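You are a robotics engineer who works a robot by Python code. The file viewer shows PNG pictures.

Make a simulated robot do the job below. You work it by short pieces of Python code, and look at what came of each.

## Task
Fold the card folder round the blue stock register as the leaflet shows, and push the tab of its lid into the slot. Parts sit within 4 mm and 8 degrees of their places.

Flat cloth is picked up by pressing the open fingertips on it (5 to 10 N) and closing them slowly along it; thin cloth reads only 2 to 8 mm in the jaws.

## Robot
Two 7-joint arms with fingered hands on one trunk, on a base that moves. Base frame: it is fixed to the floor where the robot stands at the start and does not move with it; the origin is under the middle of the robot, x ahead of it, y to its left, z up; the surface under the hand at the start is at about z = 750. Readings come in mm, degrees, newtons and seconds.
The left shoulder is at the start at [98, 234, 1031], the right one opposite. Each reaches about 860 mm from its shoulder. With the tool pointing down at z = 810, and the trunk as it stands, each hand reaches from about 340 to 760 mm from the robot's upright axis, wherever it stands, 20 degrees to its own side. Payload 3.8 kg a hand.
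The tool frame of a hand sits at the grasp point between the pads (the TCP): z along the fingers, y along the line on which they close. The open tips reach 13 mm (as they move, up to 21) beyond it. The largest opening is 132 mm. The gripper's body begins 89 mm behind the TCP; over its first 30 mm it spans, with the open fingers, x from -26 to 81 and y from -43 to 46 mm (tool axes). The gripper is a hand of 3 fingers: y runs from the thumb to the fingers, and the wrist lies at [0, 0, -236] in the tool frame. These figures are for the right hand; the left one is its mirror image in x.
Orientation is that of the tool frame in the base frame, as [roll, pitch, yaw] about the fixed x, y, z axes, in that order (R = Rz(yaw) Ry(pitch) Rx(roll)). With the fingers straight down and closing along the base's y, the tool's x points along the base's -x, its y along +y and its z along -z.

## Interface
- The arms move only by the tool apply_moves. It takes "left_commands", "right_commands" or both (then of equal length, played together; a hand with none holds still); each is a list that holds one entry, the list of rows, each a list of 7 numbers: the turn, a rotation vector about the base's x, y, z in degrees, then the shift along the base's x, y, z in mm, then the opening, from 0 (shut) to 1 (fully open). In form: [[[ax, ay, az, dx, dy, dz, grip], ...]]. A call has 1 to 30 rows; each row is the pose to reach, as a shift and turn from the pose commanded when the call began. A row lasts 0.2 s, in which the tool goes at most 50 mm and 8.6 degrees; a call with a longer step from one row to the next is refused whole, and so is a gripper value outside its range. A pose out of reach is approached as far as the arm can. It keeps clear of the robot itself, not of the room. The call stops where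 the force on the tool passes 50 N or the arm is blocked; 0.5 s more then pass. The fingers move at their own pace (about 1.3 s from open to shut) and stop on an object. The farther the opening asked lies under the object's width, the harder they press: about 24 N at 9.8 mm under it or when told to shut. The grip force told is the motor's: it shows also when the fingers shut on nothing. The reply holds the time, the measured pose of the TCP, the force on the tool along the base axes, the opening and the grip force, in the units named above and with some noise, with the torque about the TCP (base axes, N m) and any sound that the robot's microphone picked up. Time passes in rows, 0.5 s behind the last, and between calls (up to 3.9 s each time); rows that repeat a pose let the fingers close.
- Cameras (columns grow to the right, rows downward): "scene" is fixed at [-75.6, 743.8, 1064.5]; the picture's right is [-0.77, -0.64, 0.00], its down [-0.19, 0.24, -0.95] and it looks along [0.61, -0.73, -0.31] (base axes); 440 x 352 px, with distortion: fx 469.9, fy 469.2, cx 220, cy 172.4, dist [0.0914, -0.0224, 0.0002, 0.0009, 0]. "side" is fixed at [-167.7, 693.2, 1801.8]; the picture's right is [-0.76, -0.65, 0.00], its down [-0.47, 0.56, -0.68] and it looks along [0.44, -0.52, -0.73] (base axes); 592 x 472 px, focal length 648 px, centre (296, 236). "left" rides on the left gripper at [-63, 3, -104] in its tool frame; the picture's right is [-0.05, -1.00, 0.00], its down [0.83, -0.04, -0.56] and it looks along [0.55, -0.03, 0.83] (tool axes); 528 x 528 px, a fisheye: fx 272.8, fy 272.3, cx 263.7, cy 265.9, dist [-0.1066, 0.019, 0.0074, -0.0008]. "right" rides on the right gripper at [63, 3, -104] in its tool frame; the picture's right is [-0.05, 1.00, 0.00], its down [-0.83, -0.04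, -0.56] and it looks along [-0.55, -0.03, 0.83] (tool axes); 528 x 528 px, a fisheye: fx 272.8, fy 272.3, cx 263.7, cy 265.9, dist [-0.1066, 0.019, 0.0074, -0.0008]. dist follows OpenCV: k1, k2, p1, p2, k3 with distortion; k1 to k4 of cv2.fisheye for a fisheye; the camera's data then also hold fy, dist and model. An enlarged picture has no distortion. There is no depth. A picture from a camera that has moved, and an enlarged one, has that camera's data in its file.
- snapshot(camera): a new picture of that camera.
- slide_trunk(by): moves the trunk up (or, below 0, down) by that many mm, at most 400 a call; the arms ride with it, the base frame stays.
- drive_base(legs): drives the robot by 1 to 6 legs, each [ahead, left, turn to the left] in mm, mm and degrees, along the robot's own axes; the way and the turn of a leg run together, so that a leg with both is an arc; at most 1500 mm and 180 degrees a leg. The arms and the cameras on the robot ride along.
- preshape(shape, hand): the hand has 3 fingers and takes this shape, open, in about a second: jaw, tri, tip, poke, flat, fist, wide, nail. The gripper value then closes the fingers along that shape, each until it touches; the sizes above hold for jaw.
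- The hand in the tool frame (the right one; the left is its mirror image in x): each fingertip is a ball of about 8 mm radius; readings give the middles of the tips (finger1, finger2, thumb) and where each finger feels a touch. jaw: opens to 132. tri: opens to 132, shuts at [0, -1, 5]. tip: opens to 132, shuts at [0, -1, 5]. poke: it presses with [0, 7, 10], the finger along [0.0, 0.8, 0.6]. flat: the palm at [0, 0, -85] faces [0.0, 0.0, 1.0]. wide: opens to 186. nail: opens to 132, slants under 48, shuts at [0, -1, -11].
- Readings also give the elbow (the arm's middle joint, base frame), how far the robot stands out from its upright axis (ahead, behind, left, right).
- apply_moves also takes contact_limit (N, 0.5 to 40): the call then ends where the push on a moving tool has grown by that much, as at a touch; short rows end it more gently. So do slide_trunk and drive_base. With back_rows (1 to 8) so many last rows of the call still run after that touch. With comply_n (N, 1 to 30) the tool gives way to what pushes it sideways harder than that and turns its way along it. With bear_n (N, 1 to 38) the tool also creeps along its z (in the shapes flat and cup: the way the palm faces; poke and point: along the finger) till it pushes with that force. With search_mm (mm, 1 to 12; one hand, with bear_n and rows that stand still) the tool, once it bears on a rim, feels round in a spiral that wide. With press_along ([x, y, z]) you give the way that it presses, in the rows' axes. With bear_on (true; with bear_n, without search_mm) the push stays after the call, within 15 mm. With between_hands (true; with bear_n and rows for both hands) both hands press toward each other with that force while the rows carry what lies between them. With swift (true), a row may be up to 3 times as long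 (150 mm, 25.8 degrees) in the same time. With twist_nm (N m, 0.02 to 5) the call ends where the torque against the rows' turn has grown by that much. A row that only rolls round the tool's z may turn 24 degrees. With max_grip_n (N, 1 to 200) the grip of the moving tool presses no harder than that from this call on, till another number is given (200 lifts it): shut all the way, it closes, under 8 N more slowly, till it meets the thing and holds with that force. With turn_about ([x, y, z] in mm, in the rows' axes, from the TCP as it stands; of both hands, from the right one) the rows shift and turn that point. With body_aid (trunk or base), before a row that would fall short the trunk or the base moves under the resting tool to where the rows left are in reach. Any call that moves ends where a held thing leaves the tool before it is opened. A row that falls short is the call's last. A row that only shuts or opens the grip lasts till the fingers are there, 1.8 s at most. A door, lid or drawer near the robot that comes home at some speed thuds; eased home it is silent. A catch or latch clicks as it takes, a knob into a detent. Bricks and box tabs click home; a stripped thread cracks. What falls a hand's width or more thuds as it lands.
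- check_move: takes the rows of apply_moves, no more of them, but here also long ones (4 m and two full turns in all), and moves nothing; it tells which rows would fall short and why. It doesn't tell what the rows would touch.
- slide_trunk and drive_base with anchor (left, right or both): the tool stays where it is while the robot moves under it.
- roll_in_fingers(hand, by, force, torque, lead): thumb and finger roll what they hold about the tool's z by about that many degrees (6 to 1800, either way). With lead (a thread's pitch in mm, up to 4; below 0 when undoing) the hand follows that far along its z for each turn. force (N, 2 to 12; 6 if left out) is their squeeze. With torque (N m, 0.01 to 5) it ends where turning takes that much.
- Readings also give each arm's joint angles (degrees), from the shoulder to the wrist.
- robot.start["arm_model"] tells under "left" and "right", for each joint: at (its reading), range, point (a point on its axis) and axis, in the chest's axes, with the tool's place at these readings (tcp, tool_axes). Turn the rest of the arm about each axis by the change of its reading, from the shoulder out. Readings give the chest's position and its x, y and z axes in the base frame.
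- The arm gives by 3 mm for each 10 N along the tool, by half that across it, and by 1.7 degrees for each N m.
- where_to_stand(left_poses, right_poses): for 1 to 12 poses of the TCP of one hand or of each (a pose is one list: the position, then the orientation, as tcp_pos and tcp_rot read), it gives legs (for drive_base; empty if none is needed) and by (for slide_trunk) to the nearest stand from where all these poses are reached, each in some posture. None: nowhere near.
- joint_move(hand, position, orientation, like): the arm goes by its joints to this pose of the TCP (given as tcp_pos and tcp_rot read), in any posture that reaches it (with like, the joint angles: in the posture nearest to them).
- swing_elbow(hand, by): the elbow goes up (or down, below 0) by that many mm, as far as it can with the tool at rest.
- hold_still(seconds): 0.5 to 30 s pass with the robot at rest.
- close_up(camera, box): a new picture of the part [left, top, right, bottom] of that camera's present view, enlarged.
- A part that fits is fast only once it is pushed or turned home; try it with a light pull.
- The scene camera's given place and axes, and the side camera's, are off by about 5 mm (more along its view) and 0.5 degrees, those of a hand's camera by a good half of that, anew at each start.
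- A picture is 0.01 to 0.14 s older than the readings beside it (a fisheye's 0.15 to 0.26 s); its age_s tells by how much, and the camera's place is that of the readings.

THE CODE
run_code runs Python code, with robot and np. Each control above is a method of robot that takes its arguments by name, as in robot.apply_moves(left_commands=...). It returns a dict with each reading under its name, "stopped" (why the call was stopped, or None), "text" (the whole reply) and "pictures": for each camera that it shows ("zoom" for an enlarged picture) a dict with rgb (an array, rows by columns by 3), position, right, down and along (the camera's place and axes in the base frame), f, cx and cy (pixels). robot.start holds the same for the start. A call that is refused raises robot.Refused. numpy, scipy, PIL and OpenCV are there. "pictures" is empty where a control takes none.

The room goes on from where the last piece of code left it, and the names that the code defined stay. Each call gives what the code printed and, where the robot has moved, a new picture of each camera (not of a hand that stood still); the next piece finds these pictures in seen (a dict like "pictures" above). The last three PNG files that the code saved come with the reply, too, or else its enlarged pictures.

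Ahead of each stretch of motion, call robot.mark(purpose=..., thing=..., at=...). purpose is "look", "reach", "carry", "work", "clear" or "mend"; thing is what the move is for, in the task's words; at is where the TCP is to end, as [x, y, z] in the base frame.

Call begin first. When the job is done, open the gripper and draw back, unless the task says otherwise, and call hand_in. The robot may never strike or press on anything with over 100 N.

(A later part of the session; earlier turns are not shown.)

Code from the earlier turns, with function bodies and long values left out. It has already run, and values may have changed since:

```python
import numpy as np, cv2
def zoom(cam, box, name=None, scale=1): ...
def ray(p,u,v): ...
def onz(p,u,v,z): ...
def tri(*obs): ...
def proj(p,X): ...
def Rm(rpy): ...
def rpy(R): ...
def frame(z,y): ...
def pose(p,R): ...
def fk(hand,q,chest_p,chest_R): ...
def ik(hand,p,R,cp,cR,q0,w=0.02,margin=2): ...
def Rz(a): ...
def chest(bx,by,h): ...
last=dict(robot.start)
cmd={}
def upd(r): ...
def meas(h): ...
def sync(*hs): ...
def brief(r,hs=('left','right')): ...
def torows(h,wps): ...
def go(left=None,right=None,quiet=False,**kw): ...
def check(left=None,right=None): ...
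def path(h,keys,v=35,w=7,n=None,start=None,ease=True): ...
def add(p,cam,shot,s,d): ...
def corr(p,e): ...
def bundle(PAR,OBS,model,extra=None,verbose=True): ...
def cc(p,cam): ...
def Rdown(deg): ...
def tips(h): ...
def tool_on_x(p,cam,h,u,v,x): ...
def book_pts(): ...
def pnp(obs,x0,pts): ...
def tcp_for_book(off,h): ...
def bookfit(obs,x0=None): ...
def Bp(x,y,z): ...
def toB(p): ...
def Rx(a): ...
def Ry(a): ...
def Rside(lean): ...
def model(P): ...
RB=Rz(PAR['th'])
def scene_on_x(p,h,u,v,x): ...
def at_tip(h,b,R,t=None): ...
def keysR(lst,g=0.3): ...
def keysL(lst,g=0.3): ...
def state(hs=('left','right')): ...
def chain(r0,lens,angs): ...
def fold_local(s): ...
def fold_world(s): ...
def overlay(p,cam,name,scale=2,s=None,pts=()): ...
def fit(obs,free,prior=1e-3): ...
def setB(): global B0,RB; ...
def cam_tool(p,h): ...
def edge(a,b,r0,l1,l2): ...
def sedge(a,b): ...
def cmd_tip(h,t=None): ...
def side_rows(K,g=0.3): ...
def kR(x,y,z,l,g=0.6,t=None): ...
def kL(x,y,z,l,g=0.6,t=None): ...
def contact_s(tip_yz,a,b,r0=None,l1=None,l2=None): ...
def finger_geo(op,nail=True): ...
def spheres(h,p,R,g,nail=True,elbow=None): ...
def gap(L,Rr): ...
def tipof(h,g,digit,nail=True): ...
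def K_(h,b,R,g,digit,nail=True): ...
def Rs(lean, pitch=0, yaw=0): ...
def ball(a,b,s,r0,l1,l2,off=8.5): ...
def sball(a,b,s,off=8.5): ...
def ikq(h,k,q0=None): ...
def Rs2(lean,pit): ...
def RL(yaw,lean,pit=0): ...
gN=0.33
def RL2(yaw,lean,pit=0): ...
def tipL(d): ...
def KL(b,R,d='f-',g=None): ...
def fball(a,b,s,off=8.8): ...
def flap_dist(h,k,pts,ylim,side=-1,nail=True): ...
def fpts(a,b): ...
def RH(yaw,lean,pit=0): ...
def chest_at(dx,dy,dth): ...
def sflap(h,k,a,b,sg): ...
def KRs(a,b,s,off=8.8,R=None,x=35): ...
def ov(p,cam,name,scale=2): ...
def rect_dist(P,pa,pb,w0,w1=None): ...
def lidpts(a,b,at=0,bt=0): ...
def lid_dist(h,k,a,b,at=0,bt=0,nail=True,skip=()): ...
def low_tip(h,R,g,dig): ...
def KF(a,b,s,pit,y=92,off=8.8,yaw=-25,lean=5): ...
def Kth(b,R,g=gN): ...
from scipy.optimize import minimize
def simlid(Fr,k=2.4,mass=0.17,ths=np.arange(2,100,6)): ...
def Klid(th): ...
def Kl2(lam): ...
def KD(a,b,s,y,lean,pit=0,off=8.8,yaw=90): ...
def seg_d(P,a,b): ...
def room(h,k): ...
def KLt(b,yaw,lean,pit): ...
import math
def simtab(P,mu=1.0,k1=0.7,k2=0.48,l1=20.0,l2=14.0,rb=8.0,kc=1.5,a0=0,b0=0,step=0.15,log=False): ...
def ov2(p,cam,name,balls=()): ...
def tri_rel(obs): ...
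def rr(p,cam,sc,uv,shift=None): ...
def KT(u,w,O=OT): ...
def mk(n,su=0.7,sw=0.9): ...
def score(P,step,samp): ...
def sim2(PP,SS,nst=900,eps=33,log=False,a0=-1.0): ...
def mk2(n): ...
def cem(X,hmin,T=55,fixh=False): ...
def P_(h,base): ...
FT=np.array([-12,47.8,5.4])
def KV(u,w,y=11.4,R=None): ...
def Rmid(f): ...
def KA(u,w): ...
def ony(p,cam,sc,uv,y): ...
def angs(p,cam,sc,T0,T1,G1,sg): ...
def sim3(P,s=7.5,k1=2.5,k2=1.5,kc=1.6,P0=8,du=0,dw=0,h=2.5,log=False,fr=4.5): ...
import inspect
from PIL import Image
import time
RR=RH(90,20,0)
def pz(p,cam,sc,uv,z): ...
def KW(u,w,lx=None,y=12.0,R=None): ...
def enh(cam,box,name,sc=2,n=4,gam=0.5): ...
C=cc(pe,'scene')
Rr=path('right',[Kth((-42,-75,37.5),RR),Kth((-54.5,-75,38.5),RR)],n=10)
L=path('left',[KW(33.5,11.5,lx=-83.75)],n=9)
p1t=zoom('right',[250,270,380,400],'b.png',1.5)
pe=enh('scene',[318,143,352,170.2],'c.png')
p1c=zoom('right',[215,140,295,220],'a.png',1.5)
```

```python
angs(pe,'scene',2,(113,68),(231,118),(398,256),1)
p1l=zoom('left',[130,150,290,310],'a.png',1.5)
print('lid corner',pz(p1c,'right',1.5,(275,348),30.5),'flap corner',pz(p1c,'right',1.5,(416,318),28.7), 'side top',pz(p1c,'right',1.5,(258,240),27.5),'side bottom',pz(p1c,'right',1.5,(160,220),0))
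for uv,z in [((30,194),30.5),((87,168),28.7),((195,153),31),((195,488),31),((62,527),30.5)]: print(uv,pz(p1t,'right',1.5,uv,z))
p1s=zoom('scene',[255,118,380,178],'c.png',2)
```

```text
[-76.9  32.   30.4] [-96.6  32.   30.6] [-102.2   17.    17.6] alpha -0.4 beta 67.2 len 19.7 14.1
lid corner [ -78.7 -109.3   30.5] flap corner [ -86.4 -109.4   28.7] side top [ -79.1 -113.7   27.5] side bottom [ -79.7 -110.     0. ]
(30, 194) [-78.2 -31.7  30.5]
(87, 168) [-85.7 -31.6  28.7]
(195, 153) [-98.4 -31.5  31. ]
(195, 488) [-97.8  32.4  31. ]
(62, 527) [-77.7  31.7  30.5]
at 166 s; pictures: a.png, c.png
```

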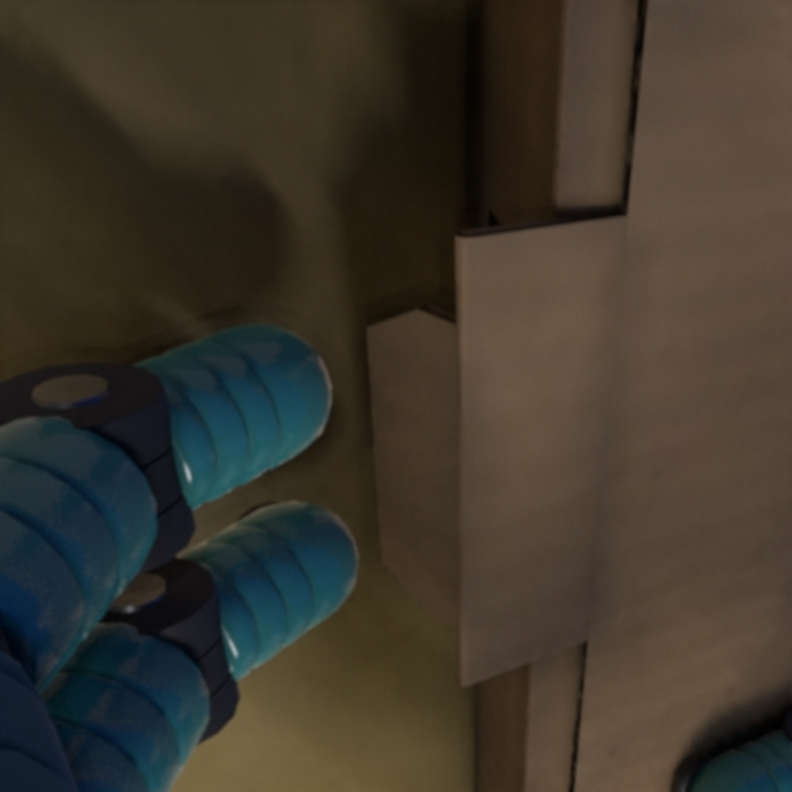

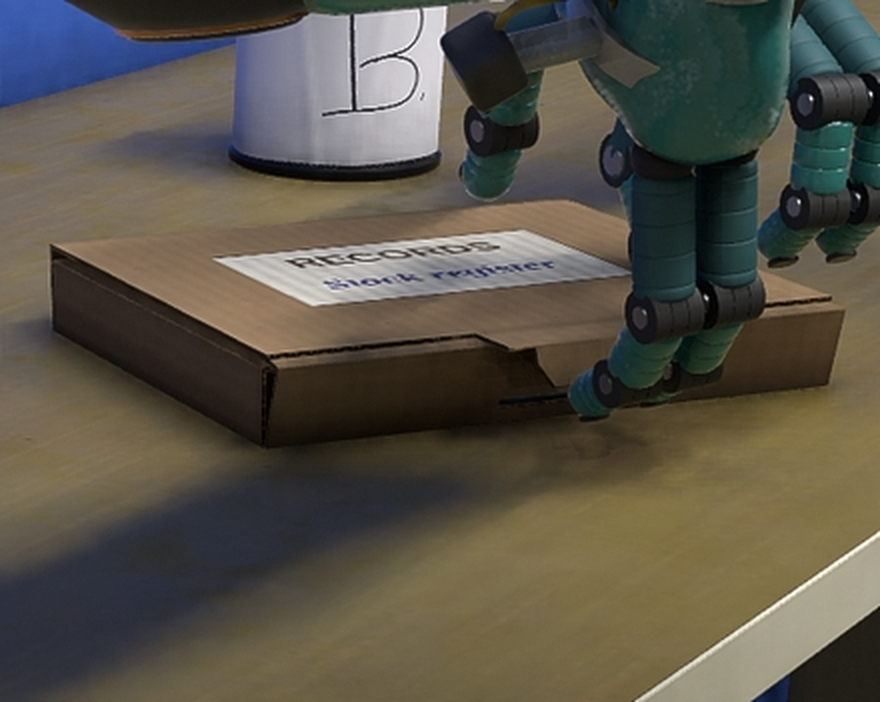

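```python
angs(p1l,'left',1.5,(626,214),(456,236),(367,326),1)
def sim4(P,s=8.5,k1=0.9,k2=0.6,kf=1.3,P0=5,du=0,dw=0,h=2.5,fw=5.0,ang=37,H=1/3.):
    l1,l2=20.3,13.6; x=np.array([-1.,70,0,s,0,0,0,0]); ra,r2=-1.,70.; ya,yb=25.,60.; S0=s; out=[]; bmax=130
    ex,ez=math.cos(ang/57.3),-math.sin(ang/57.3)
    pts=[]
    for p,q in zip(P[:-1],P[1:]):
        n=max(1,int(math.dist(p,q)/1.0)); pts+=[(p[0]+(q[0]-p[0])*i/n+du,p[1]+(q[1]-p[1])*i/n+dw) for i in range(1,n+1)]
    def Ep(t,y,k): t=abs(t); return (0.5*k*t*t if t<y else 0.5*k*y*y+k*y*(t-y)+0.5*H*k*(t-y)**2)/57.3
    def ds(pu,pw,au,aw,eu,ew,l):
        t=min(max((pu-au)*eu+(pw-aw)*ew,0),l); return math.hypot(pu-au-t*eu,pw-aw-t*ew)
    for bu,bw in pts:
        def f(v,ret=False):
            a,b,Wl,S=v[:4]; ca,sa=math.cos(a/57.3),math.sin(a/57.3); eu,ew=math.cos((a+b)/57.3),math.sin((a+b)/57.3); cu,cw=l1*ca,Wl+l1*sa
            tu,tw=cu+(l2-.5)*eu,cw+(l2-.5)*ew
            E=Ep(a-ra,ya,k1)+Ep(b-r2,yb,k2)+(-P0*Wl+0.35*Wl*Wl if Wl<0 else -P0*Wl+20*Wl*Wl)+fw*math.hypot(S-S0,0.05)
            for j,hh in enumerate((0,h)):
                pu,pw=bu+v[4+2*j],bw-hh+v[5+2*j]; E+=0.5*kf*(v[4+2*j]**2+v[5+2*j]**2)
                d=min(ds(pu,pw,cu,cw,eu,ew,l2-.5),ds(tu,tw,pu,pw,ex,ez,24),ds(cu,cw,pu,pw,ex,ez,24)); E+=1.0*max(8.6-d,0)**2
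                E+=2*max(11.5-ds(pu+24*ex,pw+24*ez,cu,cw,eu,ew,l2),0)**2
                lu=S+(-2-S)*(pw-1)/29.
                E+=3*max(8-(pu-lu),0)**2
            if tw>1: E+=3*min(max(S+(-2-S)*(tw-1)/29.*0.5+0.8-tu,0),tw-1)**2
            return E
        sc=np.array([3,3,1,1,1,1,1,1.])
        x=minimize(lambda v:f(v*sc),x/sc,method='BFGS',options=dict(gtol=1e-2,maxiter=80)).x*sc; S0=x[3]
        e=max(abs(x[0]-ra)-ya,0)*(1-H); ra+=np.sign(x[0]-ra)*e; ya+=e*H/(1-H)
        e=max(abs(x[1]-r2)-yb,0)*(1-H); r2+=np.sign(x[1]-r2)*e; yb+=e*H/(1-H); bmax=max(bmax,x[1])
        out.append([bu,bw,*x[:4],kf*(x[4]+x[6]),kf*(x[5]+x[7]),r2,ra])
    return np.array(out)
for P in ([(34,11),(24,13),(17,13),(13,9),(9,6)],[(34,11),(24,13),(17,13.5),(10,13),(5,12)],[(34,11),(24,13),(17,13),(12,11),(6,9)]):
    print(sim4(P)[8::2].round(1))
```

```text
[-76.1  32.   30.4] [-97.1  32.   30. ] [-102.6   17.    17.5] alpha 1.0 beta 65.3 len 21.0 13.7
[[ 25.   12.8  10.5  95.3   0.1   8.5   2.5   0.7  70.   -1. ]
 [ 23.   13.    2.9 110.7   0.1   8.5   2.7   1.2  70.   -1. ]
 [ 21.   13.   -2.2 121.3   0.1   8.5   2.6   1.5  70.   -1. ]
 [ 19.   13.   -5.6 129.6   0.1   8.5   2.6   1.7  70.   -1. ]
 [ 17.   13.   -9.7 136.6   0.1   8.5   2.2   1.9  74.4  -1. ]
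 [ 15.4  11.4 -47.9  87.1   0.1   8.5   1.6   0.8  77.2 -15.6]
 [ 13.8   9.8 -54.4  90.4   0.1   8.5   1.9   0.7  77.2 -19.9]
 [ 12.2   8.4 -57.8  90.4   0.1   8.5   4.3   1.4  77.2 -22.2]
 [ 10.6   7.2 -57.2  61.7   0.1   7.9   7.1   2.9  77.2 -22.2]
 [  9.    6.  -60.4  57.6   0.1   5.2   6.7   2.3  77.2 -23.9]]
[[ 25.   12.8  10.5  95.3   0.1   8.5   2.5   0.7  70.   -1. ]
 [ 23.   13.1   3.  110.5   0.1   8.5   2.7   1.2  70.   -1. ]
 [ 21.   13.2  -1.7 120.9   0.1   8.5   2.6   1.5  70.   -1. ]
 [ 19.   13.4  -4.7 128.9   0.1   8.5   2.5   1.7  70.   -1. ]
 [ 17.   13.5  -8.5 135.5   0.1   8.5   2.2   1.9  73.6  -1. ]
 [ 15.   13.4 -44.7  90.8   0.1   8.5   1.8   0.8  73.6 -13.5]
 [ 13.   13.2 -48.6  99.1   0.1   8.5   2.2   0.9  73.6 -16.1]
 [ 11.   13.1 -51.2 105.8   0.1   8.5   3.4   1.3  73.6 -17.8]
 [  9.   12.8 -51.1 108.3   0.1   8.4   7.4   2.7  73.6 -17.8]
 [  7.   12.4 -52.3 111.2   0.1   7.7  10.8   3.8  73.6 -18.5]
 [  5.   12.  -58.6 117.5   0.1   4.   10.8   2.6  73.6 -22.8]]
[[ 25.   12.8  10.5  95.3   0.1   8.5   2.5   0.7  70.   -1. ]
 [ 23.   13.    2.9 110.7   0.1   8.5   2.7   1.2  70.   -1. ]
 [ 21.   13.   -2.2 121.3   0.1   8.5   2.6   1.5  70.   -1. ]
 [ 19.   13.   -5.6 129.6   0.1   8.5   2.6   1.7  70.   -1. ]
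 [ 17.   13.   -9.7 136.6   0.1   8.5   2.2   1.9  74.4  -1. ]
 [ 15.   12.2 -47.2  89.3   0.1   8.5   1.8   0.8  74.4 -15.1]
 [ 13.   11.4 -53.   96.    0.1   8.5   2.2   0.7  74.4 -19. ]
 [ 11.   10.7 -51.6  57.    0.1   8.5   4.6   2.3  74.4 -19. ]
 [  9.   10.  -52.2  55.3   0.1   7.5   7.7   3.2  74.4 -19. ]
 [  7.    9.3 -54.1  51.7   0.1   4.    7.2   2.4  74.4 -19.7]]
at 166 s; pictures: none, as the robot has not moved
```

```python
P=[(34,11.5),(25,13),(20.5,15),(16.8,17.5),(15,13.5),(12.6,8.8)]
print(sim4(P,ang=52)[8::2].round(1))
for kw in [dict(du=1.5),dict(du=-1.5),dict(dw=1.5),dict(dw=-1.5),dict(k1=0.7),dict(k1=1.3),dict(k1=1.8,k2=1.2),dict(ang=47),dict(ang=57),dict(s=7),dict(s=10),dict(P0=2)]:
    k=dict(ang=52); k.update(kw); o=sim4(P,**k); print(kw,o[-1].round(1),'bmax',o[:,3].max().round(0))
for lean in (-17,-20):
  for pit in (-6,-9,-12):
    Rl=RH(90,lean,pit); print(lean,pit,[gap(KW(u,w,lx=-78.3,R=Rl),(*cmd['right'],gN)) for u,w in ((25,13),(16.8,17.5),(12.6,8.8))], ikq('left',KW(16.8,17.5,lx=-78.3,R=Rl))[:3])
```

```text
[[ 25.   13.   10.7  95.    0.1   8.5   2.4   0.7  70.   -1. ]
 [ 22.8  14.    4.5 109.9   0.1   8.5   2.5   1.1  70.   -1. ]
 [ 20.5  15.    1.7 119.1   0.1   8.5   2.4   1.4  70.   -1. ]
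 [ 18.6  16.2   1.1 123.6   0.1   8.5   2.1   1.5  70.   -1. ]
 [ 16.8  17.5   1.2 126.8   0.1   8.5   2.1   1.6  70.   -1. ]
 [ 15.9  15.5  -5.8 133.8   0.1   8.5   2.8   1.7  72.5  -1. ]
 [ 15.   13.5 -18.1 139.9   0.1   8.5   2.8   1.9  76.6  -1. ]
 [ 14.   11.6 -24.7 145.8   0.1   8.5   2.9   1.9  80.5  -1. ]
 [ 13.1   9.7 -30.9 151.5   0.1   8.5   2.9   2.   84.3  -4.3]]
{'du': 1.5} [ 14.1   8.8 -24.7 152.7   0.1   8.5   3.    2.   85.1  -1. ] bmax 153.0
{'du': -1.5} [ 11.1   8.8 -34.8 153.6   0.1   8.5   6.    3.1  85.7  -6.9] bmax 154.0
{'dw': 1.5} [ 12.6  10.3 -32.7 150.8   0.1   8.5   2.8   2.   83.9  -5.5] bmax 151.0
{'dw': -1.5} [ 12.6   7.3 -31.1 157.4   0.1   8.5   4.3   2.3  88.2  -4.4] bmax 157.0
{'k1': 0.7} [ 12.6   8.8 -69.8 108.9   0.1   8.5   3.6   0.8  82.3 -30.2] bmax 148.0
{'k1': 1.3} [ 12.6   8.8 -28.6 154.9   0.1   8.5   4.3   1.9  86.6  -2.7] bmax 155.0
{'k1': 1.8, 'k2': 1.2} [ 12.6   8.8 -21.3 149.3   0.    8.5   6.5   3.6  82.9  -1. ] bmax 149.0
{'ang': 47} [ 12.6   8.8 -59.5  50.9   0.1   8.5   2.9   1.6  70.  -27.1] bmax 125.0
{'ang': 57} [ 12.6   8.8 -40.5 152.5   0.1   8.5   3.3   1.9  85.  -10.7] bmax 152.0
{'s': 7} [ 12.6   8.8 -33.7 154.4   0.1   7.    2.9   2.   86.2  -6.1] bmax 154.0
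{'s': 10} [ 12.6   8.8 -29.6 151.7   0.1  10.    5.2   3.   84.5  -3.6] bmax 152.0
{'P0': 2} [ 12.6   8.8 -33.3 153.8   0.    8.5   3.1   2.1  85.9  -5.9] bmax 154.0
-17 -6 [(13.6, 'box', 'box'), (5.9, 'box', 'box'), (3.6, 'box', 'box')] (array([ 110.,   35.,  -71.,  111., -107.,   79.,   58.]), np.float64(0.0), np.float64(0.0))
-17 -9 [(16.6, 'box', 'box'), (9.4, 'box', 'box'), (7.7, 'box', 'box')] (array([ 108.,   36.,  -70.,  111., -105.,   78.,   57.]), np.float64(0.0), np.float64(0.0))
-17 -12 [(20.3, 'box', 'box'), (13.7, 'box', 'box'), (12.5, 'box', 'box')] (array([ 107.,   37.,  -68.,  111., -104.,   76.,   55.]), np.float64(0.0), np.float64(0.0))
-20 -6 [(15.2, 'box', 'f_prox'), (11.3, 'box', 'box'), (8.8, 'box', 'box')] (array([ 110.,   36.,  -71.,  114., -110.,   78.,   60.]), np.float64(0.0), np.float64(0.0))
-20 -9 [(21.7, 'box', 'f_prox'), (14.4, 'box', 'box'), (12.5, 'box', 'box')] (array([ 108.,   38.,  -70.,  114., -108.,   76.,   59.]), np.float64(0.0), np.float64(0.0))
-20 -12 [(25.4, 'box', 'box'), (18.3, 'box', 'box'), (16.8, 'box', 'box')] (array([ 107.,   39.,  -69.,  114., -107.,   74.,   57.]), np.float64(0.0), np.float64(0.0))
at 166 s; pictures: none, as the robot has not moved
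```

```python
src=inspect.getsource(sim4).replace("def sim4(","def sim5(").replace("h=2.5,","h=3.3,hu=2.3,").replace("pu,pw=bu+v[4+2*j],","pu,pw=bu+hu*j+v[4+2*j],")
exec(src)
VAR=[{},dict(du=1.5),dict(du=-1.5),dict(dw=1.5),dict(dw=-1.5),dict(k1=0.7),dict(k1=1.8,k2=1.2),dict(kf=0.7),dict(da=-4),dict(da=4)]
def test(P,**base):
    res=[]
    for kw in VAR:
        k=dict(base); k.update(kw); k['ang']=k['ang']+k.pop('da',0); o=sim5(P,**k); res.append((int(o[-1,8]),int(o[-1,9]),int(o[-1,2]),round(o[-1,5],1)))
    print(base,P[2:],'\n   ',[tuple(float(v) if isinstance(v,float) else v for v in r_) for r_ in res])
t0=time.time()
test([(34,11.5),(25,13),(20.5,15),(17,17.5),(14,13.5),(10.5,8)],ang=55,hu=2.3)
test([(34,11.5),(25,13),(20.5,15),(17,17),(14,12),(11,6)],ang=55,hu=4.5)
test([(34,11.5),(25,13),(20.5,15),(17.5,17),(14,12),(10,5)],ang=59,hu=4.5)
test([(34,11.5),(25,13),(20.5,15),(17.5,18),(14,13),(9,6)],ang=59,hu=2)
print(time.time()-t0)
```

```text
{'ang': 55, 'hu': 2.3} [(20.5, 15), (17, 17.5), (14, 13.5), (10.5, 8)] 
    [(86, -9, -39, 8.5), (85, -8, -37, 8.5), (86, -10, -40, 8.4), (84, -9, -39, 8.5), (87, -9, -38, 8.4), (77, -31, -71, 8.4), (82, -9, -38, 8.5), (84, -9, -38, 8.5), (87, -5, -33, 8.5), (85, -13, -44, 8.5)]
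{'ang': 55, 'hu': 4.5} [(20.5, 15), (17, 17), (14, 12), (11, 6)] 
    [(87, -8, -36, 8.5), (86, -6, -33, 8.5), (88, -9, -38, 8.4), (85, -9, -38, 8.5), (89, -7, -34, 8.5), (79, -32, -73, 8.5), (84, -1, -27, 8.5), (86, -7, -35, 8.5), (88, -4, -30, 8.5), (86, -12, -42, 8.5)]
{'ang': 59, 'hu': 4.5} [(20.5, 15), (17.5, 17), (14, 12), (10, 5)] 
    [(88, -12, -42, 8.4), (87, -11, -40, 8.5), (88, -13, -45, 8.1), (86, -13, -44, 8.5), (89, -12, -40, 8.4), (76, -36, -79, 8.4), (85, -10, -40, 8.5), (86, -11, -41, 8.5), (89, -8, -36, 8.4), (86, -16, -48, 8.4)]
{'ang': 59, 'hu': 2} [(20.5, 15), (17.5, 18), (14, 13), (9, 6)] 
    [(88, -14, -46, 7.6), (87, -12, -43, 8.4), (90, -17, -51, 5.8), (86, -14, -45, 8.3), (90, -15, -47, 6.9), (78, -36, -78, 6.3), (84, -12, -43, 8.4), (86, -12, -43, 8.5), (89, -11, -41, 7.6), (87, -18, -51, 7.7)]
43.82423543930054
at 166 s; pictures: none, as the robot has not moved
```

```python
src6=src.replace("def sim5(","def sim6(").replace("(p[0]+(q[0]-p[0])*i/n+du,p[1]+(q[1]-p[1])*i/n+dw)","(p[0]+(q[0]-p[0])*i/n+du,p[1]+(q[1]-p[1])*i/n+dw,p[2]+(q[2]-p[2])*i/n+ang)").replace("for bu,bw in pts:","for bu,bw,an in pts:\n        ex,ez=math.cos(an/57.3),-math.sin(an/57.3)").replace("math.dist(p,q)/1.0","math.dist(p[:2],q[:2])/0.8").replace("ang=37","ang=0")
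exec(src6)
VAR=[{},dict(du=1.5),dict(du=-1.5),dict(dw=1.5),dict(dw=-1.5),dict(k1=0.75),dict(k1=1.8,k2=1.2),dict(kf=0.7),dict(ang=-4),dict(ang=4)]
def test(P,**base):
    res=[]
    for kw in VAR:
        k=dict(base); k.update(kw); o=sim6(P,**k); res.append((int(o[-1,8]),int(o[-1,9]),int(o[-1,2])))
    print(base,P[2:],'\n   ',res)
test([(34,11.5,45),(25,13,54),(20.5,15,56),(17,17,56),(14,11.5,55),(11.5,6,51),(10.5,3.5,49)],hu=4.5)
test([(34,11.5,45),(25,13,54),(20.5,15,56),(17,16,56),(14,10.5,55),(12,5,53),(11,2,51)],hu=4.5)
test([(34,11.5,45),(25,13,54),(20.5,15,56),(17,16,56),(14,10.5,55),(12,5,53),(11,2,51)],hu=7)
print(sim6([(34,11.5,45),(25,13,54),(20.5,15,56),(17,16,56),(14,10.5,55),(12,5,53),(11,2,51)],hu=4.5)[10::2].round(1))
```

```text
{'hu': 4.5} [(20.5, 15, 56), (17, 17, 56), (14, 11.5, 55), (11.5, 6, 51), (10.5, 3.5, 49)] 
    [(89, -9, -38), (87, -8, -37), (91, -8, -37), (89, -5, -33), (89, -12, -42), (88, -11, -41), (86, -5, -33), (87, -7, -35), (89, -9, -38), (89, -9, -37)]
{'hu': 4.5} [(20.5, 15, 56), (17, 16, 56), (14, 10.5, 55), (12, 5, 53), (11, 2, 51)] 
    [(88, -12, -42), (87, -11, -41), (90, -12, -42), (89, -8, -37), (88, -15, -47), (87, -14, -46), (85, -9, -38), (87, -10, -40), (88, -12, -43), (89, -11, -42)]
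{'hu': 7} [(20.5, 15, 56), (17, 16, 56), (14, 10.5, 55), (12, 5, 53), (11, 2, 51)] 
    [(88, -10, -39), (89, -6, -33), (88, -11, -42), (88, -7, -35), (88, -13, -44), (86, -16, -49), (84, -8, -36), (87, -9, -38), (87, -12, -42), (88, -9, -38)]
[[ 25.   13.   12.2  88.7   0.1   8.5   1.5   0.3  70.   -1. ]
 [ 23.5  13.7  12.   94.9   0.1   8.5   1.8   0.5  70.   -1. ]
 [ 22.   14.3  10.4 102.    0.1   8.5   2.    0.8  70.   -1. ]
 [ 20.5  15.    8.  109.3   0.1   8.5   2.1   1.1  70.   -1. ]
 [ 18.8  15.5   5.  117.1   0.1   8.5   2.1   1.3  70.   -1. ]
 [ 17.   16.    1.1 122.9   0.1   8.5   2.2   1.5  70.   -1. ]
 [ 16.1  14.4  -4.7 129.    0.1   8.5   2.8   1.7  70.   -1. ]
 [ 15.3  12.9 -10.1 134.7   0.1   8.5   3.5   1.6  73.1  -1. ]
 [ 14.4  11.3 -15.7 140.5   0.1   8.5   3.9   1.5  77.   -1. ]
 [ 13.7   9.7 -24.1 145.1   0.1   8.5   3.7   1.6  80.   -1. ]
 [ 13.1   8.1 -28.  149.7   0.1   8.5   3.4   1.7  83.1  -2.3]
 [ 12.6   6.6 -31.5 154.3   0.1   8.5   3.2   1.8  86.2  -4.7]
 [ 12.    5.  -32.  157.8   0.1   8.5   4.3   2.6  88.5  -5. ]
 [ 11.3   3.  -39.3 158.3   0.1   8.4   6.    3.   88.8  -9.9]]
at 166 s; pictures: none, as the robot has not moved
```

```python
from scipy.optimize import brentq
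LX=-78.3
dl=np.array([0,np.sin(np.radians(18)),-np.cos(np.radians(18))])
def Rang(an,yaw=80,pit=-8):
    def f(l):
        d=(RH(yaw,l,pit)@dl)@RB; return np.degrees(np.arctan2(d[2],-d[0]))-an
    l=brentq(f,-60,10); return RH(yaw,l,pit),l
def KF(u,w,an,y=10.5,yaw=80,pit=-8,lx=None): return KW(u,w,lx=lx,y=y,R=Rang(an,yaw,pit)[0])
PP=[(31,12,47,84,-7),(25,13,53,81,-8),(20.5,15,56,80,-8),(17,16.7,56,80,-8),(14,11.5,55,80,-8),(11.3,5.8,51,80,-8)]
for u,w,an,yw,pt in PP:
    k=KF(u,w,an,yaw=yw,pit=pt)
    print(round(Rang(an,yw,pt)[1],1),toB(k[0]+k[1]@FT).round(1),toB(k[0]+k[1]@(FT*[-1,1,1])).round(1),toB(k[0]+k[1]@np.array([0,-48.2,4])).round(1),gap(k,(*meas('right'),gN)),room('left',k),ikq('left',k)[:3])
```

```text
-25.3 [-109.9   10.5   17.8] [-112.4  -13.2   20.7] [-24.9  -5.2  61.3] (18.9, 'box', 'f_prox') {'pen': 175.9, 'table': 10.4, 'box': 19.7, 'box_oth': 19.7} (array([ 109.,   41.,  -71.,  122., -113.,   73.,   59.]), np.float64(0.0), np.float64(0.0))
-19.9 [-103.9   10.5   16.8] [-107.6  -13.    20.1] [-16.3 -10.6  52.1] (16.7, 'box', 'f_prox') {'pen': 166.6, 'table': 9.4, 'box': 10.7, 'box_oth': 13.6} (array([ 109.,   38.,  -70.,  115., -105.,   75.,   50.]), np.float64(0.0), np.float64(0.0))
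-17.1 [-99.4  10.5  14.8] [-103.5  -12.9   18.1] [-10.8 -13.   45.7] (12.8, 'palm', 'box') {'pen': 162.5, 'table': 7.4, 'box': 4.4, 'box_oth': 9.1} (array([ 109.,   36.,  -69.,  111., -103.,   77.,   47.]), np.float64(0.0), np.float64(0.0))
-17.1 [-95.9  10.5  13.1] [-100.   -12.9   16.4] [ -7.3 -13.   44. ] (11.4, 'palm', 'box') {'pen': 160.4, 'table': 5.7, 'box': 2.7, 'box_oth': 5.6} (array([ 109.,   36.,  -69.,  110., -103.,   77.,   46.]), np.float64(0.0), np.float64(0.0))
-18.1 [-92.9  10.5  18.3] [-97.  -12.9  21.6] [ -4.8 -12.7  50.8] (12.2, 'palm', 'box') {'pen': 163.5, 'table': 10.9, 'box': 2.6, 'box_oth': 2.6} (array([ 109.,   36.,  -69.,  111., -103.,   77.,   46.]), np.float64(0.0), np.float64(0.0))
-22.0 [-90.2  10.5  24. ] [-94.3 -12.9  27.3] [ -4.2 -11.5  62.6] (17.1, 'palm', 'box') {'pen': 167.9, 'table': 16.6, 'box': -0.1, 'box_oth': -0.1} (array([ 109.,   38.,  -69.,  114., -106.,   74.,   49.]), np.float64(0.0), np.float64(0.0))
at 166 s; pictures: none, as the robot has not moved
```

```python
Ks=[KF(u,w,an,yaw=yw,pit=pt) for u,w,an,yw,pt in PP]
L=path('left',Ks[:4],v=3.2,w=3.5,n=12)
check(left=L)
robot.mark(purpose='work',thing="tongue of the lid's tab: crease it further so it keeps a right angle",at=L[-1][0].round(0).tolist())
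r=go(left=L); state()
pe=enh('scene',[318,141,348,165],'c.png'); p1t=zoom('right',[240,270,370,400],'b.png',1.5)
print(np.array(last['left_contact_force'])@RB,np.array(last['right_contact_force'])@RB,last['left_elbow'])
```

```text
every row is in reach
left fingertips at the last pose, as now bent (base frame): [[387.0, -252.0, 764.0], [372.0, -271.0, 767.0], [452.0, -318.0, 795.0]]
t 169.0 stopped: None
  left [415.0, -287.0, 785.0] [-163.0, -7.9, -130.2] F [-0.9, 1.4, 0.0] open 80.5 gf 0.1 tips [[-11.6, 48.3, 5.7], [11.5, 47.5, 6.0], [-0.2, -48.2, 4.0]] q [112.3, 36.4, -73.8, 110.1, -101.0, 73.0, 47.4]
  | left_touch: [[-12.0, 42.4, 1.2], -, -]
  | right_touch: [-, -, [-0.4, -54.1, -8.3]]
  | left joints allow a turn about the tool's z of: [220.0, -140.0]
left tips(B) [array([-96.4,  11. ,  13. ]), array([-99.5, -11.7,  16.1]), array([ -7.2, -11.7,  44.1])] F [-0.9, 1.4, 0.0] T [0.0, -0.01, -0.01]
right tips(B) [array([-110. ,  -86.1,   61.2]), array([-109.9,  -61.8,   61.9]), array([-51.6, -73.3,  41.6])] F [2.7, 0.1, 8.2] T [-0.27, -0.41, 0.01]
[-1.5  0.8  0. ] [2.3 1.5 8.2] [326.2, 73.3, 1006.9]
at 169 s; pictures: scene, right, left, side, c.png, b.png
```

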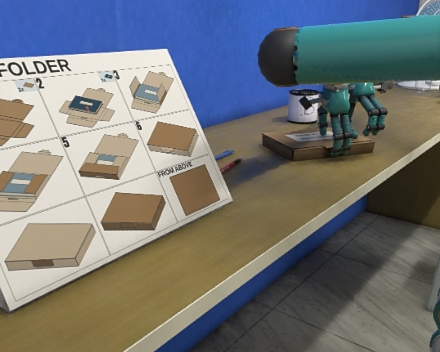

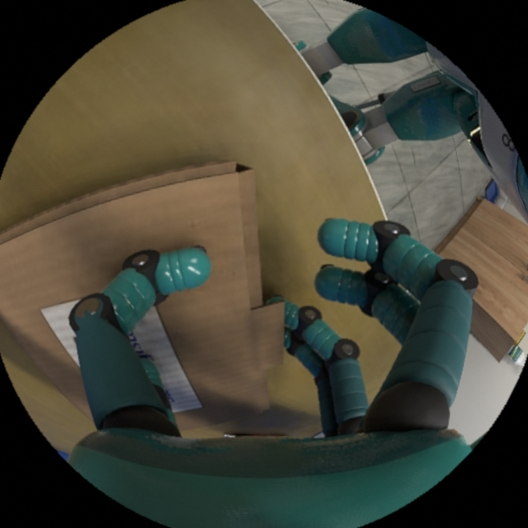

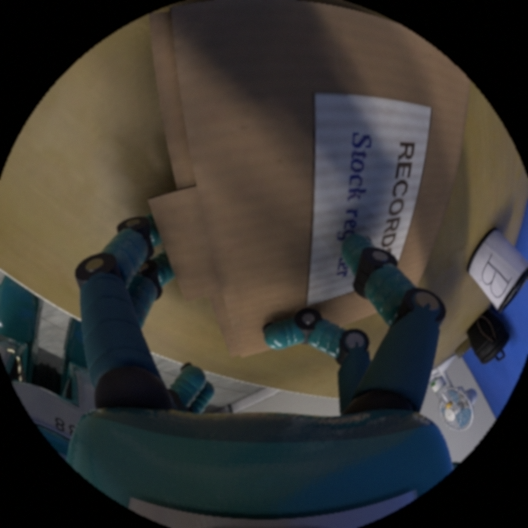

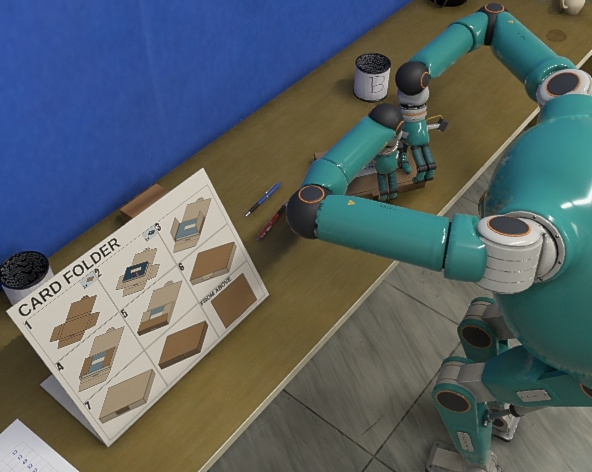

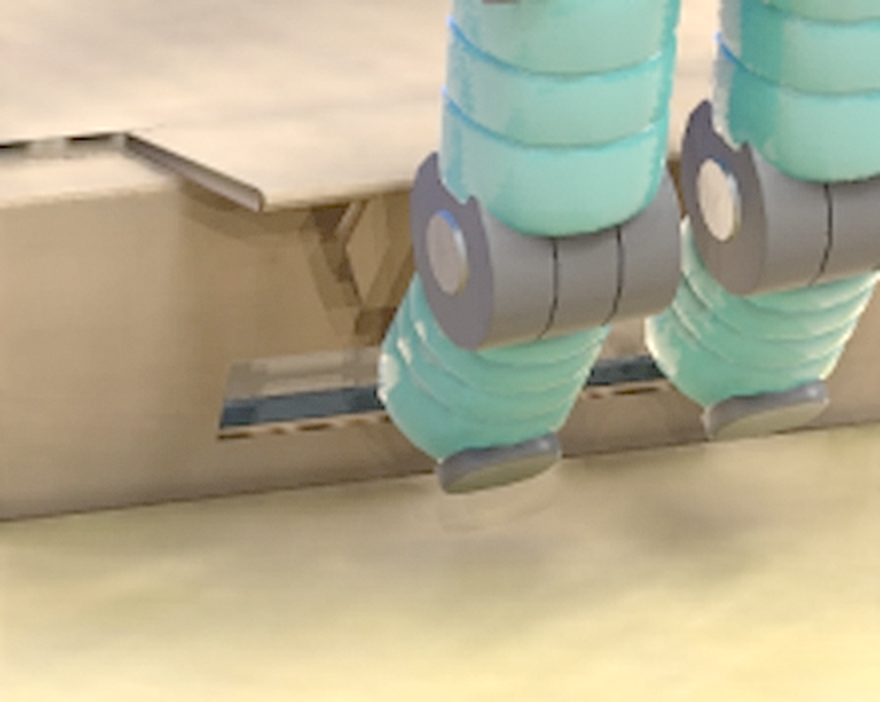

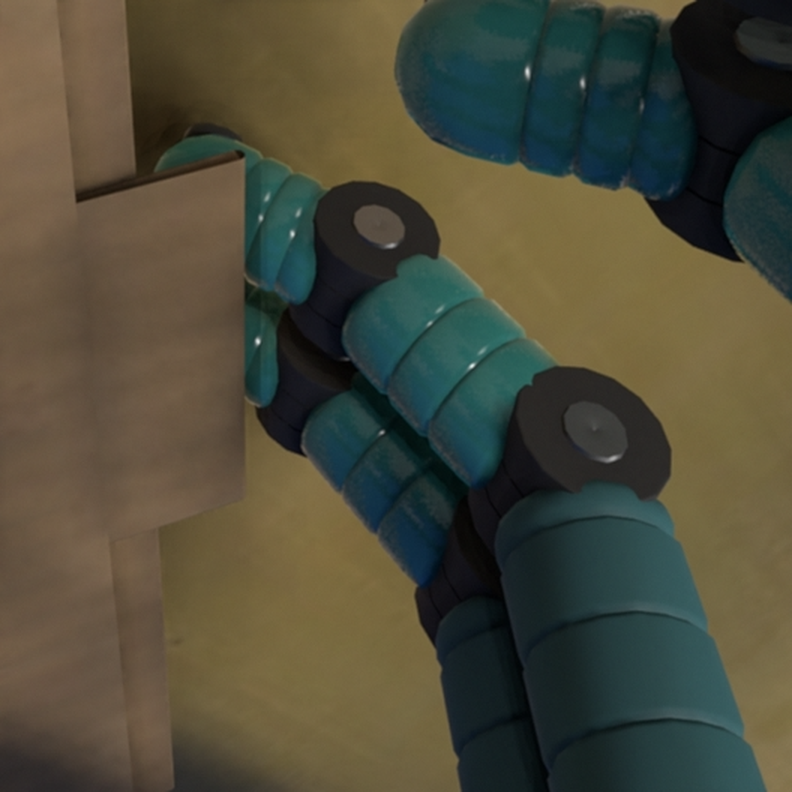

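```python
angs(pe,'scene',2,(128,135),(262,199),(361,308),1)
for uv,z in [((77,204),30.5),((134,176),28.7),((244,158),31),((244,497),31),((110,541),30.5)]: print(uv,pz(p1t,'right',1.5,uv,z))
print('hub',ony(pe,'scene',2,(446,252),24), 'ball',ony(pe,'scene',2,(460,388),11))
print(last['left_touch'])
```

```text
[-77.1  32.   30.4] [-96.9  32.   30. ] [-89.4  17.   17.5] alpha 1.3 beta 119.8 len 19.8 14.5
(77, 204) [-78.6 -29.2  30.5]
(134, 176) [-86.1 -29.4  28.7]
(244, 158) [-99.  -29.7  31. ]
(244, 497) [-98.2  34.7  31. ]
(110, 541) [-78.   35.1  30.5]
hub [-111.    24.    28.4] ball [-95.2  11.   11.7]
[[-12.0, 42.4, 1.2], None, None]
at 169 s; pictures: none, as the robot has not moved
```

```python
p1l=zoom('left',[70,190,210,330],'a.png',1.5)
pl,Rl_=meas('left')
o,d,_=rr(p1t,'right',1.5,(379,227))
o2,d2,_=rr(pe,'scene',2,(718,198))
for w in (9,10,11):
    x,res=tri_rel([(o-Rl_[:,0]*w,d,1),(o2+Rl_[:,0]*w,d2,1)]); print(w,((x-pl)@Rl_).round(1),toB(x).round(1),res)
```

```text
9 [ 12.1  57.5 -14.6] [-114.6   -7.4   32.8] [0.9, 0.9]
10 [ 12.6  57.1 -14.9] [-114.4   -7.8   33.3] [1.6, 1.6]
11 [ 13.   56.7 -15.1] [-114.1   -8.3   33.7] [2.3, 2.3]
at 169 s; pictures: a.png
```

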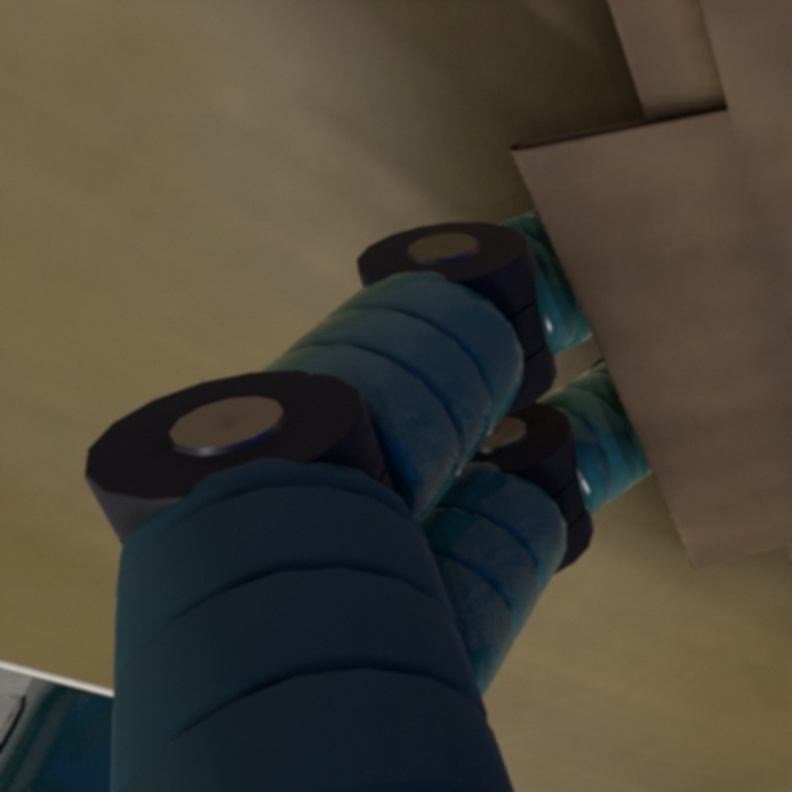

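```python
o,d,_=rr(p1l,'left',1.5,(443,247)); ot=(o-pl)@Rl_; dt=d@Rl_
for xx in (-19.5,-20.5,-21.5,-22.5): print(xx,(ot+dt*(xx-ot[0])/dt[0]).round(1))
o,d,_=rr(p1l,'left',1.5,(500,434)); ot=(o-pl)@Rl_; dt=d@Rl_
for xx in (4.5,3.5,2.5,1.5): print(xx,(ot+dt*(xx-ot[0])/dt[0]).round(1))
o,d,_=rr(p1l,'left',1.5,(443,247)); o2,d2,_=rr(pe,'scene',2,(446,252)); x,res=tri_rel([(o,d,1),(o2,d2,1)]); print(((x-pl)@Rl_).round(1),res)
o,d,_=rr(p1l,'left',1.5,(500,434)); o2,d2,_=rr(pe,'scene',2,(718,198)); x,res=tri_rel([(o,d,1),(o2,d2,1)]); print(((x-pl)@Rl_).round(1),res)
test([(34,11.5,45),(25,13,46),(20.5,15,48),(17,16.7,48),(16,13,52),(14,10,55),(11.5,6,54),(10.8,4.5,52)],hu=4.0)
test([(34,11.5,45),(25,13,46),(20.5,15,48),(17,16.7,48),(17.6,13,54),(15,10,57),(11.5,6,56),(10.8,4.5,52)],hu=4.0)
```

```text
-19.5 [-19.5  58.7 -14.9]
-20.5 [-20.5  57.5 -17. ]
-21.5 [-21.5  56.3 -19.2]
-22.5 [-22.5  55.1 -21.3]
4.5 [  4.5  58.6 -13.8]
3.5 [  3.5  57.8 -15.2]
2.5 [  2.5  57.  -16.6]
1.5 [  1.5  56.2 -18.1]
[-19.5  58.8 -14.7] [0.1, 0.1]
[  3.8  58.2 -14.4] [0.2, 0.2]
{'hu': 4.0} [(20.5, 15, 48), (17, 16.7, 48), (16, 13, 52), (14, 10, 55), (11.5, 6, 54), (10.8, 4.5, 52)] 
    [(89, -6, -34), (88, -6, -33), (90, -8, -34), (88, -8, -32), (89, -9, -39), (88, -9, -38), (86, -3, -28), (88, -4, -31), (89, -6, -34), (89, -11, -36)]
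{'hu': 4.0} [(20.5, 15, 48), (17, 16.7, 48), (17.6, 13, 54), (15, 10, 57), (11.5, 6, 56), (10.8, 4.5, 52)] 
    [(89, -8, -35), (88, -6, -33), (90, -10, -35), (88, -9, -33), (89, -9, -39), (88, -9, -38), (86, -3, -29), (88, -6, -32), (89, -6, -34), (89, -12, -37)]
at 169 s; pictures: none, as the robot has not moved
```

```python
dl=np.array([0,np.sin(np.radians(27)),-np.cos(np.radians(27))])
P1=[(34,11.5,45),(25,13,46),(20.5,15,47),(17,16.7,47),(16.5,13,49.5),(14.5,10,51.5),(11.5,6,53),(10.5,4.5,52)]
P2=[(34,11.5,45),(25,13,46),(20.5,15,47),(17,16.7,47),(18,12.5,50),(16,9,52),(12.5,5.5,54),(10.5,4.5,52)]
test(P1,hu=3.5); test(P2,hu=3.5)
print(sim6(P2,hu=3.5)[16::2].round(1))
for u,w,an in P2[3:]:
    k=KF(u,w,an)
    print(round(Rang(an)[1],1),toB(k[0]+k[1]@FT).round(1),toB(k[0]+k[1]@(FT*[-1,1,1])).round(1),toB(k[0]+k[1]@np.array([0,-48.2,4])).round(1),gap(k,(*meas('right'),gN)),ikq('left',k)[:3])
print(gap((*meas('left'),0.6),(*meas('right'),gN)))
```

```text
{'hu': 3.5} [(20.5, 15, 47), (17, 16.7, 47), (16.5, 13, 49.5), (14.5, 10, 51.5), (11.5, 6, 53), (10.5, 4.5, 52)] 
    [(90, -6, -34), (89, -6, -34), (91, -7, -34), (89, -6, -32), (90, -9, -38), (89, -8, -37), (87, -3, -29), (89, -4, -31), (90, -6, -34), (89, -9, -36)]
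{'hu': 3.5} [(20.5, 15, 47), (17, 16.7, 47), (18, 12.5, 50), (16, 9, 52), (12.5, 5.5, 54), (10.5, 4.5, 52)] 
    [(90, -6, -33), (89, -6, -34), (91, -6, -34), (89, -6, -32), (90, -9, -38), (89, -8, -37), (87, -3, -29), (89, -4, -31), (90, -6, -34), (89, -8, -36)]
[[ 20.5  15.    5.9 111.8   0.1   8.5   2.2   1.2  70.   -1. ]
 [ 18.8  15.8   4.1 118.3   0.1   8.5   2.1   1.4  70.   -1. ]
 [ 17.   16.7  -2.7 122.8   0.1   8.5   2.    1.5  70.   -1. ]
 [ 17.4  15.   -5.3 125.3   0.1   8.5   2.1   1.6  70.   -1. ]
 [ 17.8  13.3  -8.  127.6   0.1   8.5   2.3   1.7  70.   -1. ]
 [ 17.6  11.8 -11.1 131.5   0.1   8.5   2.4   1.8  71.   -1. ]
 [ 16.8  10.4 -14.8 137.3   0.1   8.5   2.5   1.9  74.9  -1. ]
 [ 16.    9.  -18.4 142.9   0.1   8.5   2.6   1.9  78.6  -1. ]
 [ 14.8   7.8 -21.9 149.    0.1   8.5   2.7   2.   82.7  -1. ]
 [ 13.7   6.7 -27.3 154.    0.1   8.5   2.8   2.   86.   -1.9]
 [ 12.5   5.5 -31.7 157.7   0.1   8.5   3.8   2.3  88.5  -4.8]
 [ 10.5   4.5 -34.  160.5   0.1   8.4   6.9   3.6  90.4  -6.3]]
-16.9 [-95.9  10.5  13.1] [-100.   -12.9   16.4] [ -7.2 -13.1  43.7] (10.3, 'palm', 'box') (array([ 112.,   37.,  -74.,  110., -101.,   73.,   47.]), np.float64(0.0), np.float64(0.0))
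-14.0 [-96.9  10.5  17.3] [-101.   -12.9   20.6] [ -7.  -14.   43.3] (6.5, 'box', 'box') (array([113.,  35., -74., 107., -97.,  75.,  45.]), np.float64(0.0), np.float64(0.0))
-12.0 [-94.9  10.5  20.8] [-99.  -12.9  24.1] [ -4.3 -14.5  43.6] (1.2, 'box', 'box') (array([114.,  34., -73., 105., -95.,  77.,  44.]), np.float64(0.0), np.float64(0.0))
-10.1 [-91.4  10.5  24.3] [-95.5 -12.9  27.6] [ -0.2 -15.1  43.9] (-4.7, 'box', 'box') (array([115.,  33., -73., 102., -93.,  78.,  42.]), np.float64(0.0), np.float64(0.0))
-12.0 [-89.4  10.5  25.3] [-93.5 -12.9  28.6] [  1.2 -14.5  48.1] (-2.3, 'box', 'box') (array([115.,  33., -73., 104., -95.,  77.,  43.]), np.float64(0.0), np.float64(0.0))
(11.2, 'palm', 'box')
at 169 s; pictures: none, as the robot has not moved
```

```python
P3=[(17.5,13,49.5,78,-11),(15.5,9.5,51.5,77,-13),(12.5,6,52.5,76.5,-14),(10.8,4.8,51.5,76.5,-14)]
Ks=[]
for u,w,an,yw,pt in P3:
    k=KF(u,w,an,y=11,yaw=yw,pit=pt); Ks.append(k)
    print(round(Rang(an,yw,pt)[1],1),toB(k[0]+k[1]@FT).round(1),toB(k[0]+k[1]@(FT*[-1,1,1])).round(1),toB(k[0]+k[1]@np.array([-12,58.5,-14.6])).round(1),toB(k[0]+k[1]@np.array([0,-48.2,4])).round(1),gap(k,(*meas('right'),gN)),ikq('left',k)[:3])
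test([(34,11.5,45),(25,13,46),(20.5,15,47),(17,16.7,47)]+[p[:3] for p in P3],hu=5.4,h=5.6)
```

```text
-14.9 [-96.4  11.   16.8] [-101.3  -12.    21.4] [-110.9   17.3   33.1] [ -7.4 -14.9  44.7] (10.9, 'box', 'box') (array([112.,  37., -72., 107., -95.,  73.,  41.]), np.float64(0.0), np.float64(0.0))
-13.3 [-94.4  11.   20.3] [-99.7 -11.8  25.7] [-108.2   18.1   36.9] [ -5.1 -16.2  45.8] (8.9, 'box', 'box') (array([111.,  36., -71., 104., -92.,  74.,  37.]), np.float64(0.0), np.float64(0.0))
-12.5 [-91.4  11.   23.8] [-96.8 -11.6  29.6] [-104.8   18.5   40.5] [ -2.  -16.9  48.2] (7.5, 'box', 'box') (array([111.,  35., -70., 102., -90.,  75.,  35.]), np.float64(0.0), np.float64(0.0))
-13.4 [-89.7  11.   25. ] [-95.1 -11.6  30.8] [-103.4   18.5   41.5] [ -0.6 -16.5  50.9] (8.4, 'box', 'box') (array([111.,  36., -70., 103., -91.,  75.,  35.]), np.float64(0.0), np.float64(0.0))
{'hu': 5.4, 'h': 5.6} [(20.5, 15, 47), (17, 16.7, 47), (17.5, 13, 49.5), (15.5, 9.5, 51.5), (12.5, 6, 52.5), (10.8, 4.8, 51.5)] 
    [(87, -10, -40), (85, -9, -39), (88, -10, -40), (87, -7, -35), (86, -13, -44), (85, -12, -43), (83, -7, -35), (85, -8, -37), (86, -10, -40), (87, -10, -39)]
at 169 s; pictures: none, as the robot has not moved
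```

```python
P3=[(17.5,13,49.5,75,-10),(15.5,9.5,51.5,72,-11),(12.5,6.3,52.5,71,-11.5),(10.8,5.3,51.5,71,-11.5)]
Ks=[]
for u,w,an,yw,pt in P3:
    k=KF(u,w,an,y=10,yaw=yw,pit=pt); Ks.append(k)
    print(round(Rang(an,yw,pt)[1],1),toB(k[0]+k[1]@FT).round(1),toB(k[0]+k[1]@(FT*[-1,1,1])).round(1),toB(k[0]+k[1]@np.array([-12,58.5,-14.6])).round(1),toB(k[0]+k[1]@np.array([0,-48.2,4])).round(1),gap(k,(*meas('right'),gN)),ikq('left',k)[:3])
test([(34,11.5,45),(25,13,46),(20.5,15,47),(17,16.7,47)]+[p[:3] for p in P3],hu=7.5,h=4.8)
```

```text
-15.5 [-96.4  10.   16.8] [-102.5  -12.8   21. ] [-110.8   16.8   33. ] [ -9.3 -20.7  45.5] (10.0, 'palm', 'box') (array([112.,  36., -72., 108., -96.,  73.,  39.]), np.float64(0.0), np.float64(0.0))
-14.4 [-94.4  10.   20.3] [-101.7  -12.4   24.9] [-108.    17.8   36.7] [ -8.5 -25.2  47.4] (8.7, 'palm', 'box') (array([112.,  36., -72., 105., -93.,  74.,  34.]), np.float64(0.0), np.float64(0.0))
-13.8 [-91.4  10.   23.5] [-99.1 -12.2  28.3] [-104.6   18.1   40. ] [ -5.8 -26.8  49.7] (7.6, 'box', 'box') (array([112.,  35., -71., 103., -91.,  75.,  32.]), np.float64(0.0), np.float64(0.0))
-14.8 [-89.7  10.   24.5] [-97.4 -12.2  29.3] [-103.2   18.2   40.8] [ -4.4 -26.4  52.2] (8.4, 'box', 'box') (array([112.,  35., -71., 104., -92.,  75.,  32.]), np.float64(0.0), np.float64(0.0))
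{'hu': 7.5, 'h': 4.8} [(20.5, 15, 47), (17, 16.7, 47), (17.5, 13, 49.5), (15.5, 9.5, 51.5), (12.5, 6.3, 52.5), (10.8, 5.3, 51.5)] 
    [(70, -30, -70), (87, -2, -28), (70, -31, -66), (70, -29, -68), (87, -9, -38), (85, -30, -70), (83, -3, -30), (85, -4, -31), (70, -28, -60), (86, -8, -36)]
at 169 s; pictures: none, as the robot has not moved
```

```python
src7=src6.replace("def sim6(","def sim7(").replace("ex,ez=math.cos(an/57.3),-math.sin(an/57.3)\n        def","ex,ez=math.cos(an/57.3),-math.sin(an/57.3); fr_=min(max((16.7-bw)/8,0),1) if bu<18.2 else 0; h=3.2+(h1-3.2)*fr_; hu=3.4+(hu1-3.4)*fr_\n        def").replace("h=3.3,hu=2.3,","h1=3.3,hu1=2.3,")
assert 'fr_' in src7
exec(src7)
def test(P,**base):
    res=[]
    for kw in VAR:
        k=dict(base); k.update(kw); o=sim7(P,**k); res.append((int(o[-1,8]),int(o[-1,9]),int(o[-1,2])))
    print(base,'\n   ',res)
PQ=[(34,11.5,45),(25,13,46),(20.5,15,47),(17,16.7,47),(17.3,13.2,49.5),(15.3,10,51.5),(12.5,7,52),(10.5,5.8,51)]
for hu1 in (4,5,6): test(PQ,hu1=hu1,h1=5.0)
Ks=[]
for (u,w,an),yw,pt in zip(PQ[4:],(79,78,77.5,77.5),(-10,-11.5,-12.3,-12.3)):
    k=KF(u,w,an,y=11,yaw=yw,pit=pt); Ks.append(k)
    print(round(Rang(an,yw,pt)[1],1),toB(k[0]+k[1]@FT).round(1),toB(k[0]+k[1]@(FT*[-1,1,1])).round(1),toB(k[0]+k[1]@np.array([0,-48.2,4])).round(1),gap(k,(*meas('right'),gN)))
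```

```text
{'hu1': 4, 'h1': 5.0} 
    [(89, -7, -35), (87, -7, -35), (90, -6, -34), (88, -5, -32), (88, -10, -39), (88, -9, -38), (85, -4, -30), (87, -5, -32), (88, -7, -35), (88, -8, -37)]
{'hu1': 5, 'h1': 5.0} 
    [(88, -7, -35), (86, -6, -34), (89, -7, -35), (87, -5, -32), (88, -10, -40), (87, -9, -38), (84, -4, -30), (86, -5, -32), (87, -7, -35), (87, -8, -37)]
{'hu1': 6, 'h1': 5.0} 
    [(87, -7, -35), (86, -6, -33), (88, -7, -35), (86, -5, -32), (87, -10, -40), (85, -9, -39), (83, -4, -30), (86, -5, -32), (86, -7, -35), (87, -8, -37)]
-14.7 [-96.2  11.   16.6] [-100.7  -12.2   20.8] [ -6.8 -13.9  44. ] (9.2, 'box', 'box')
-13.0 [-94.2  11.   19.8] [-99.1 -12.   24.6] [ -4.5 -15.4  44.7] (6.4, 'box', 'box')
-12.7 [-91.4  11.   22.8] [-96.5 -11.9  27.9] [ -1.8 -16.   47.3] (5.3, 'box', 'box')
-13.6 [-89.4  11.   24. ] [-94.5 -11.9  29.1] [ -0.1 -15.6  50. ] (6.0, 'box', 'box')
at 169 s; pictures: none, as the robot has not moved
```

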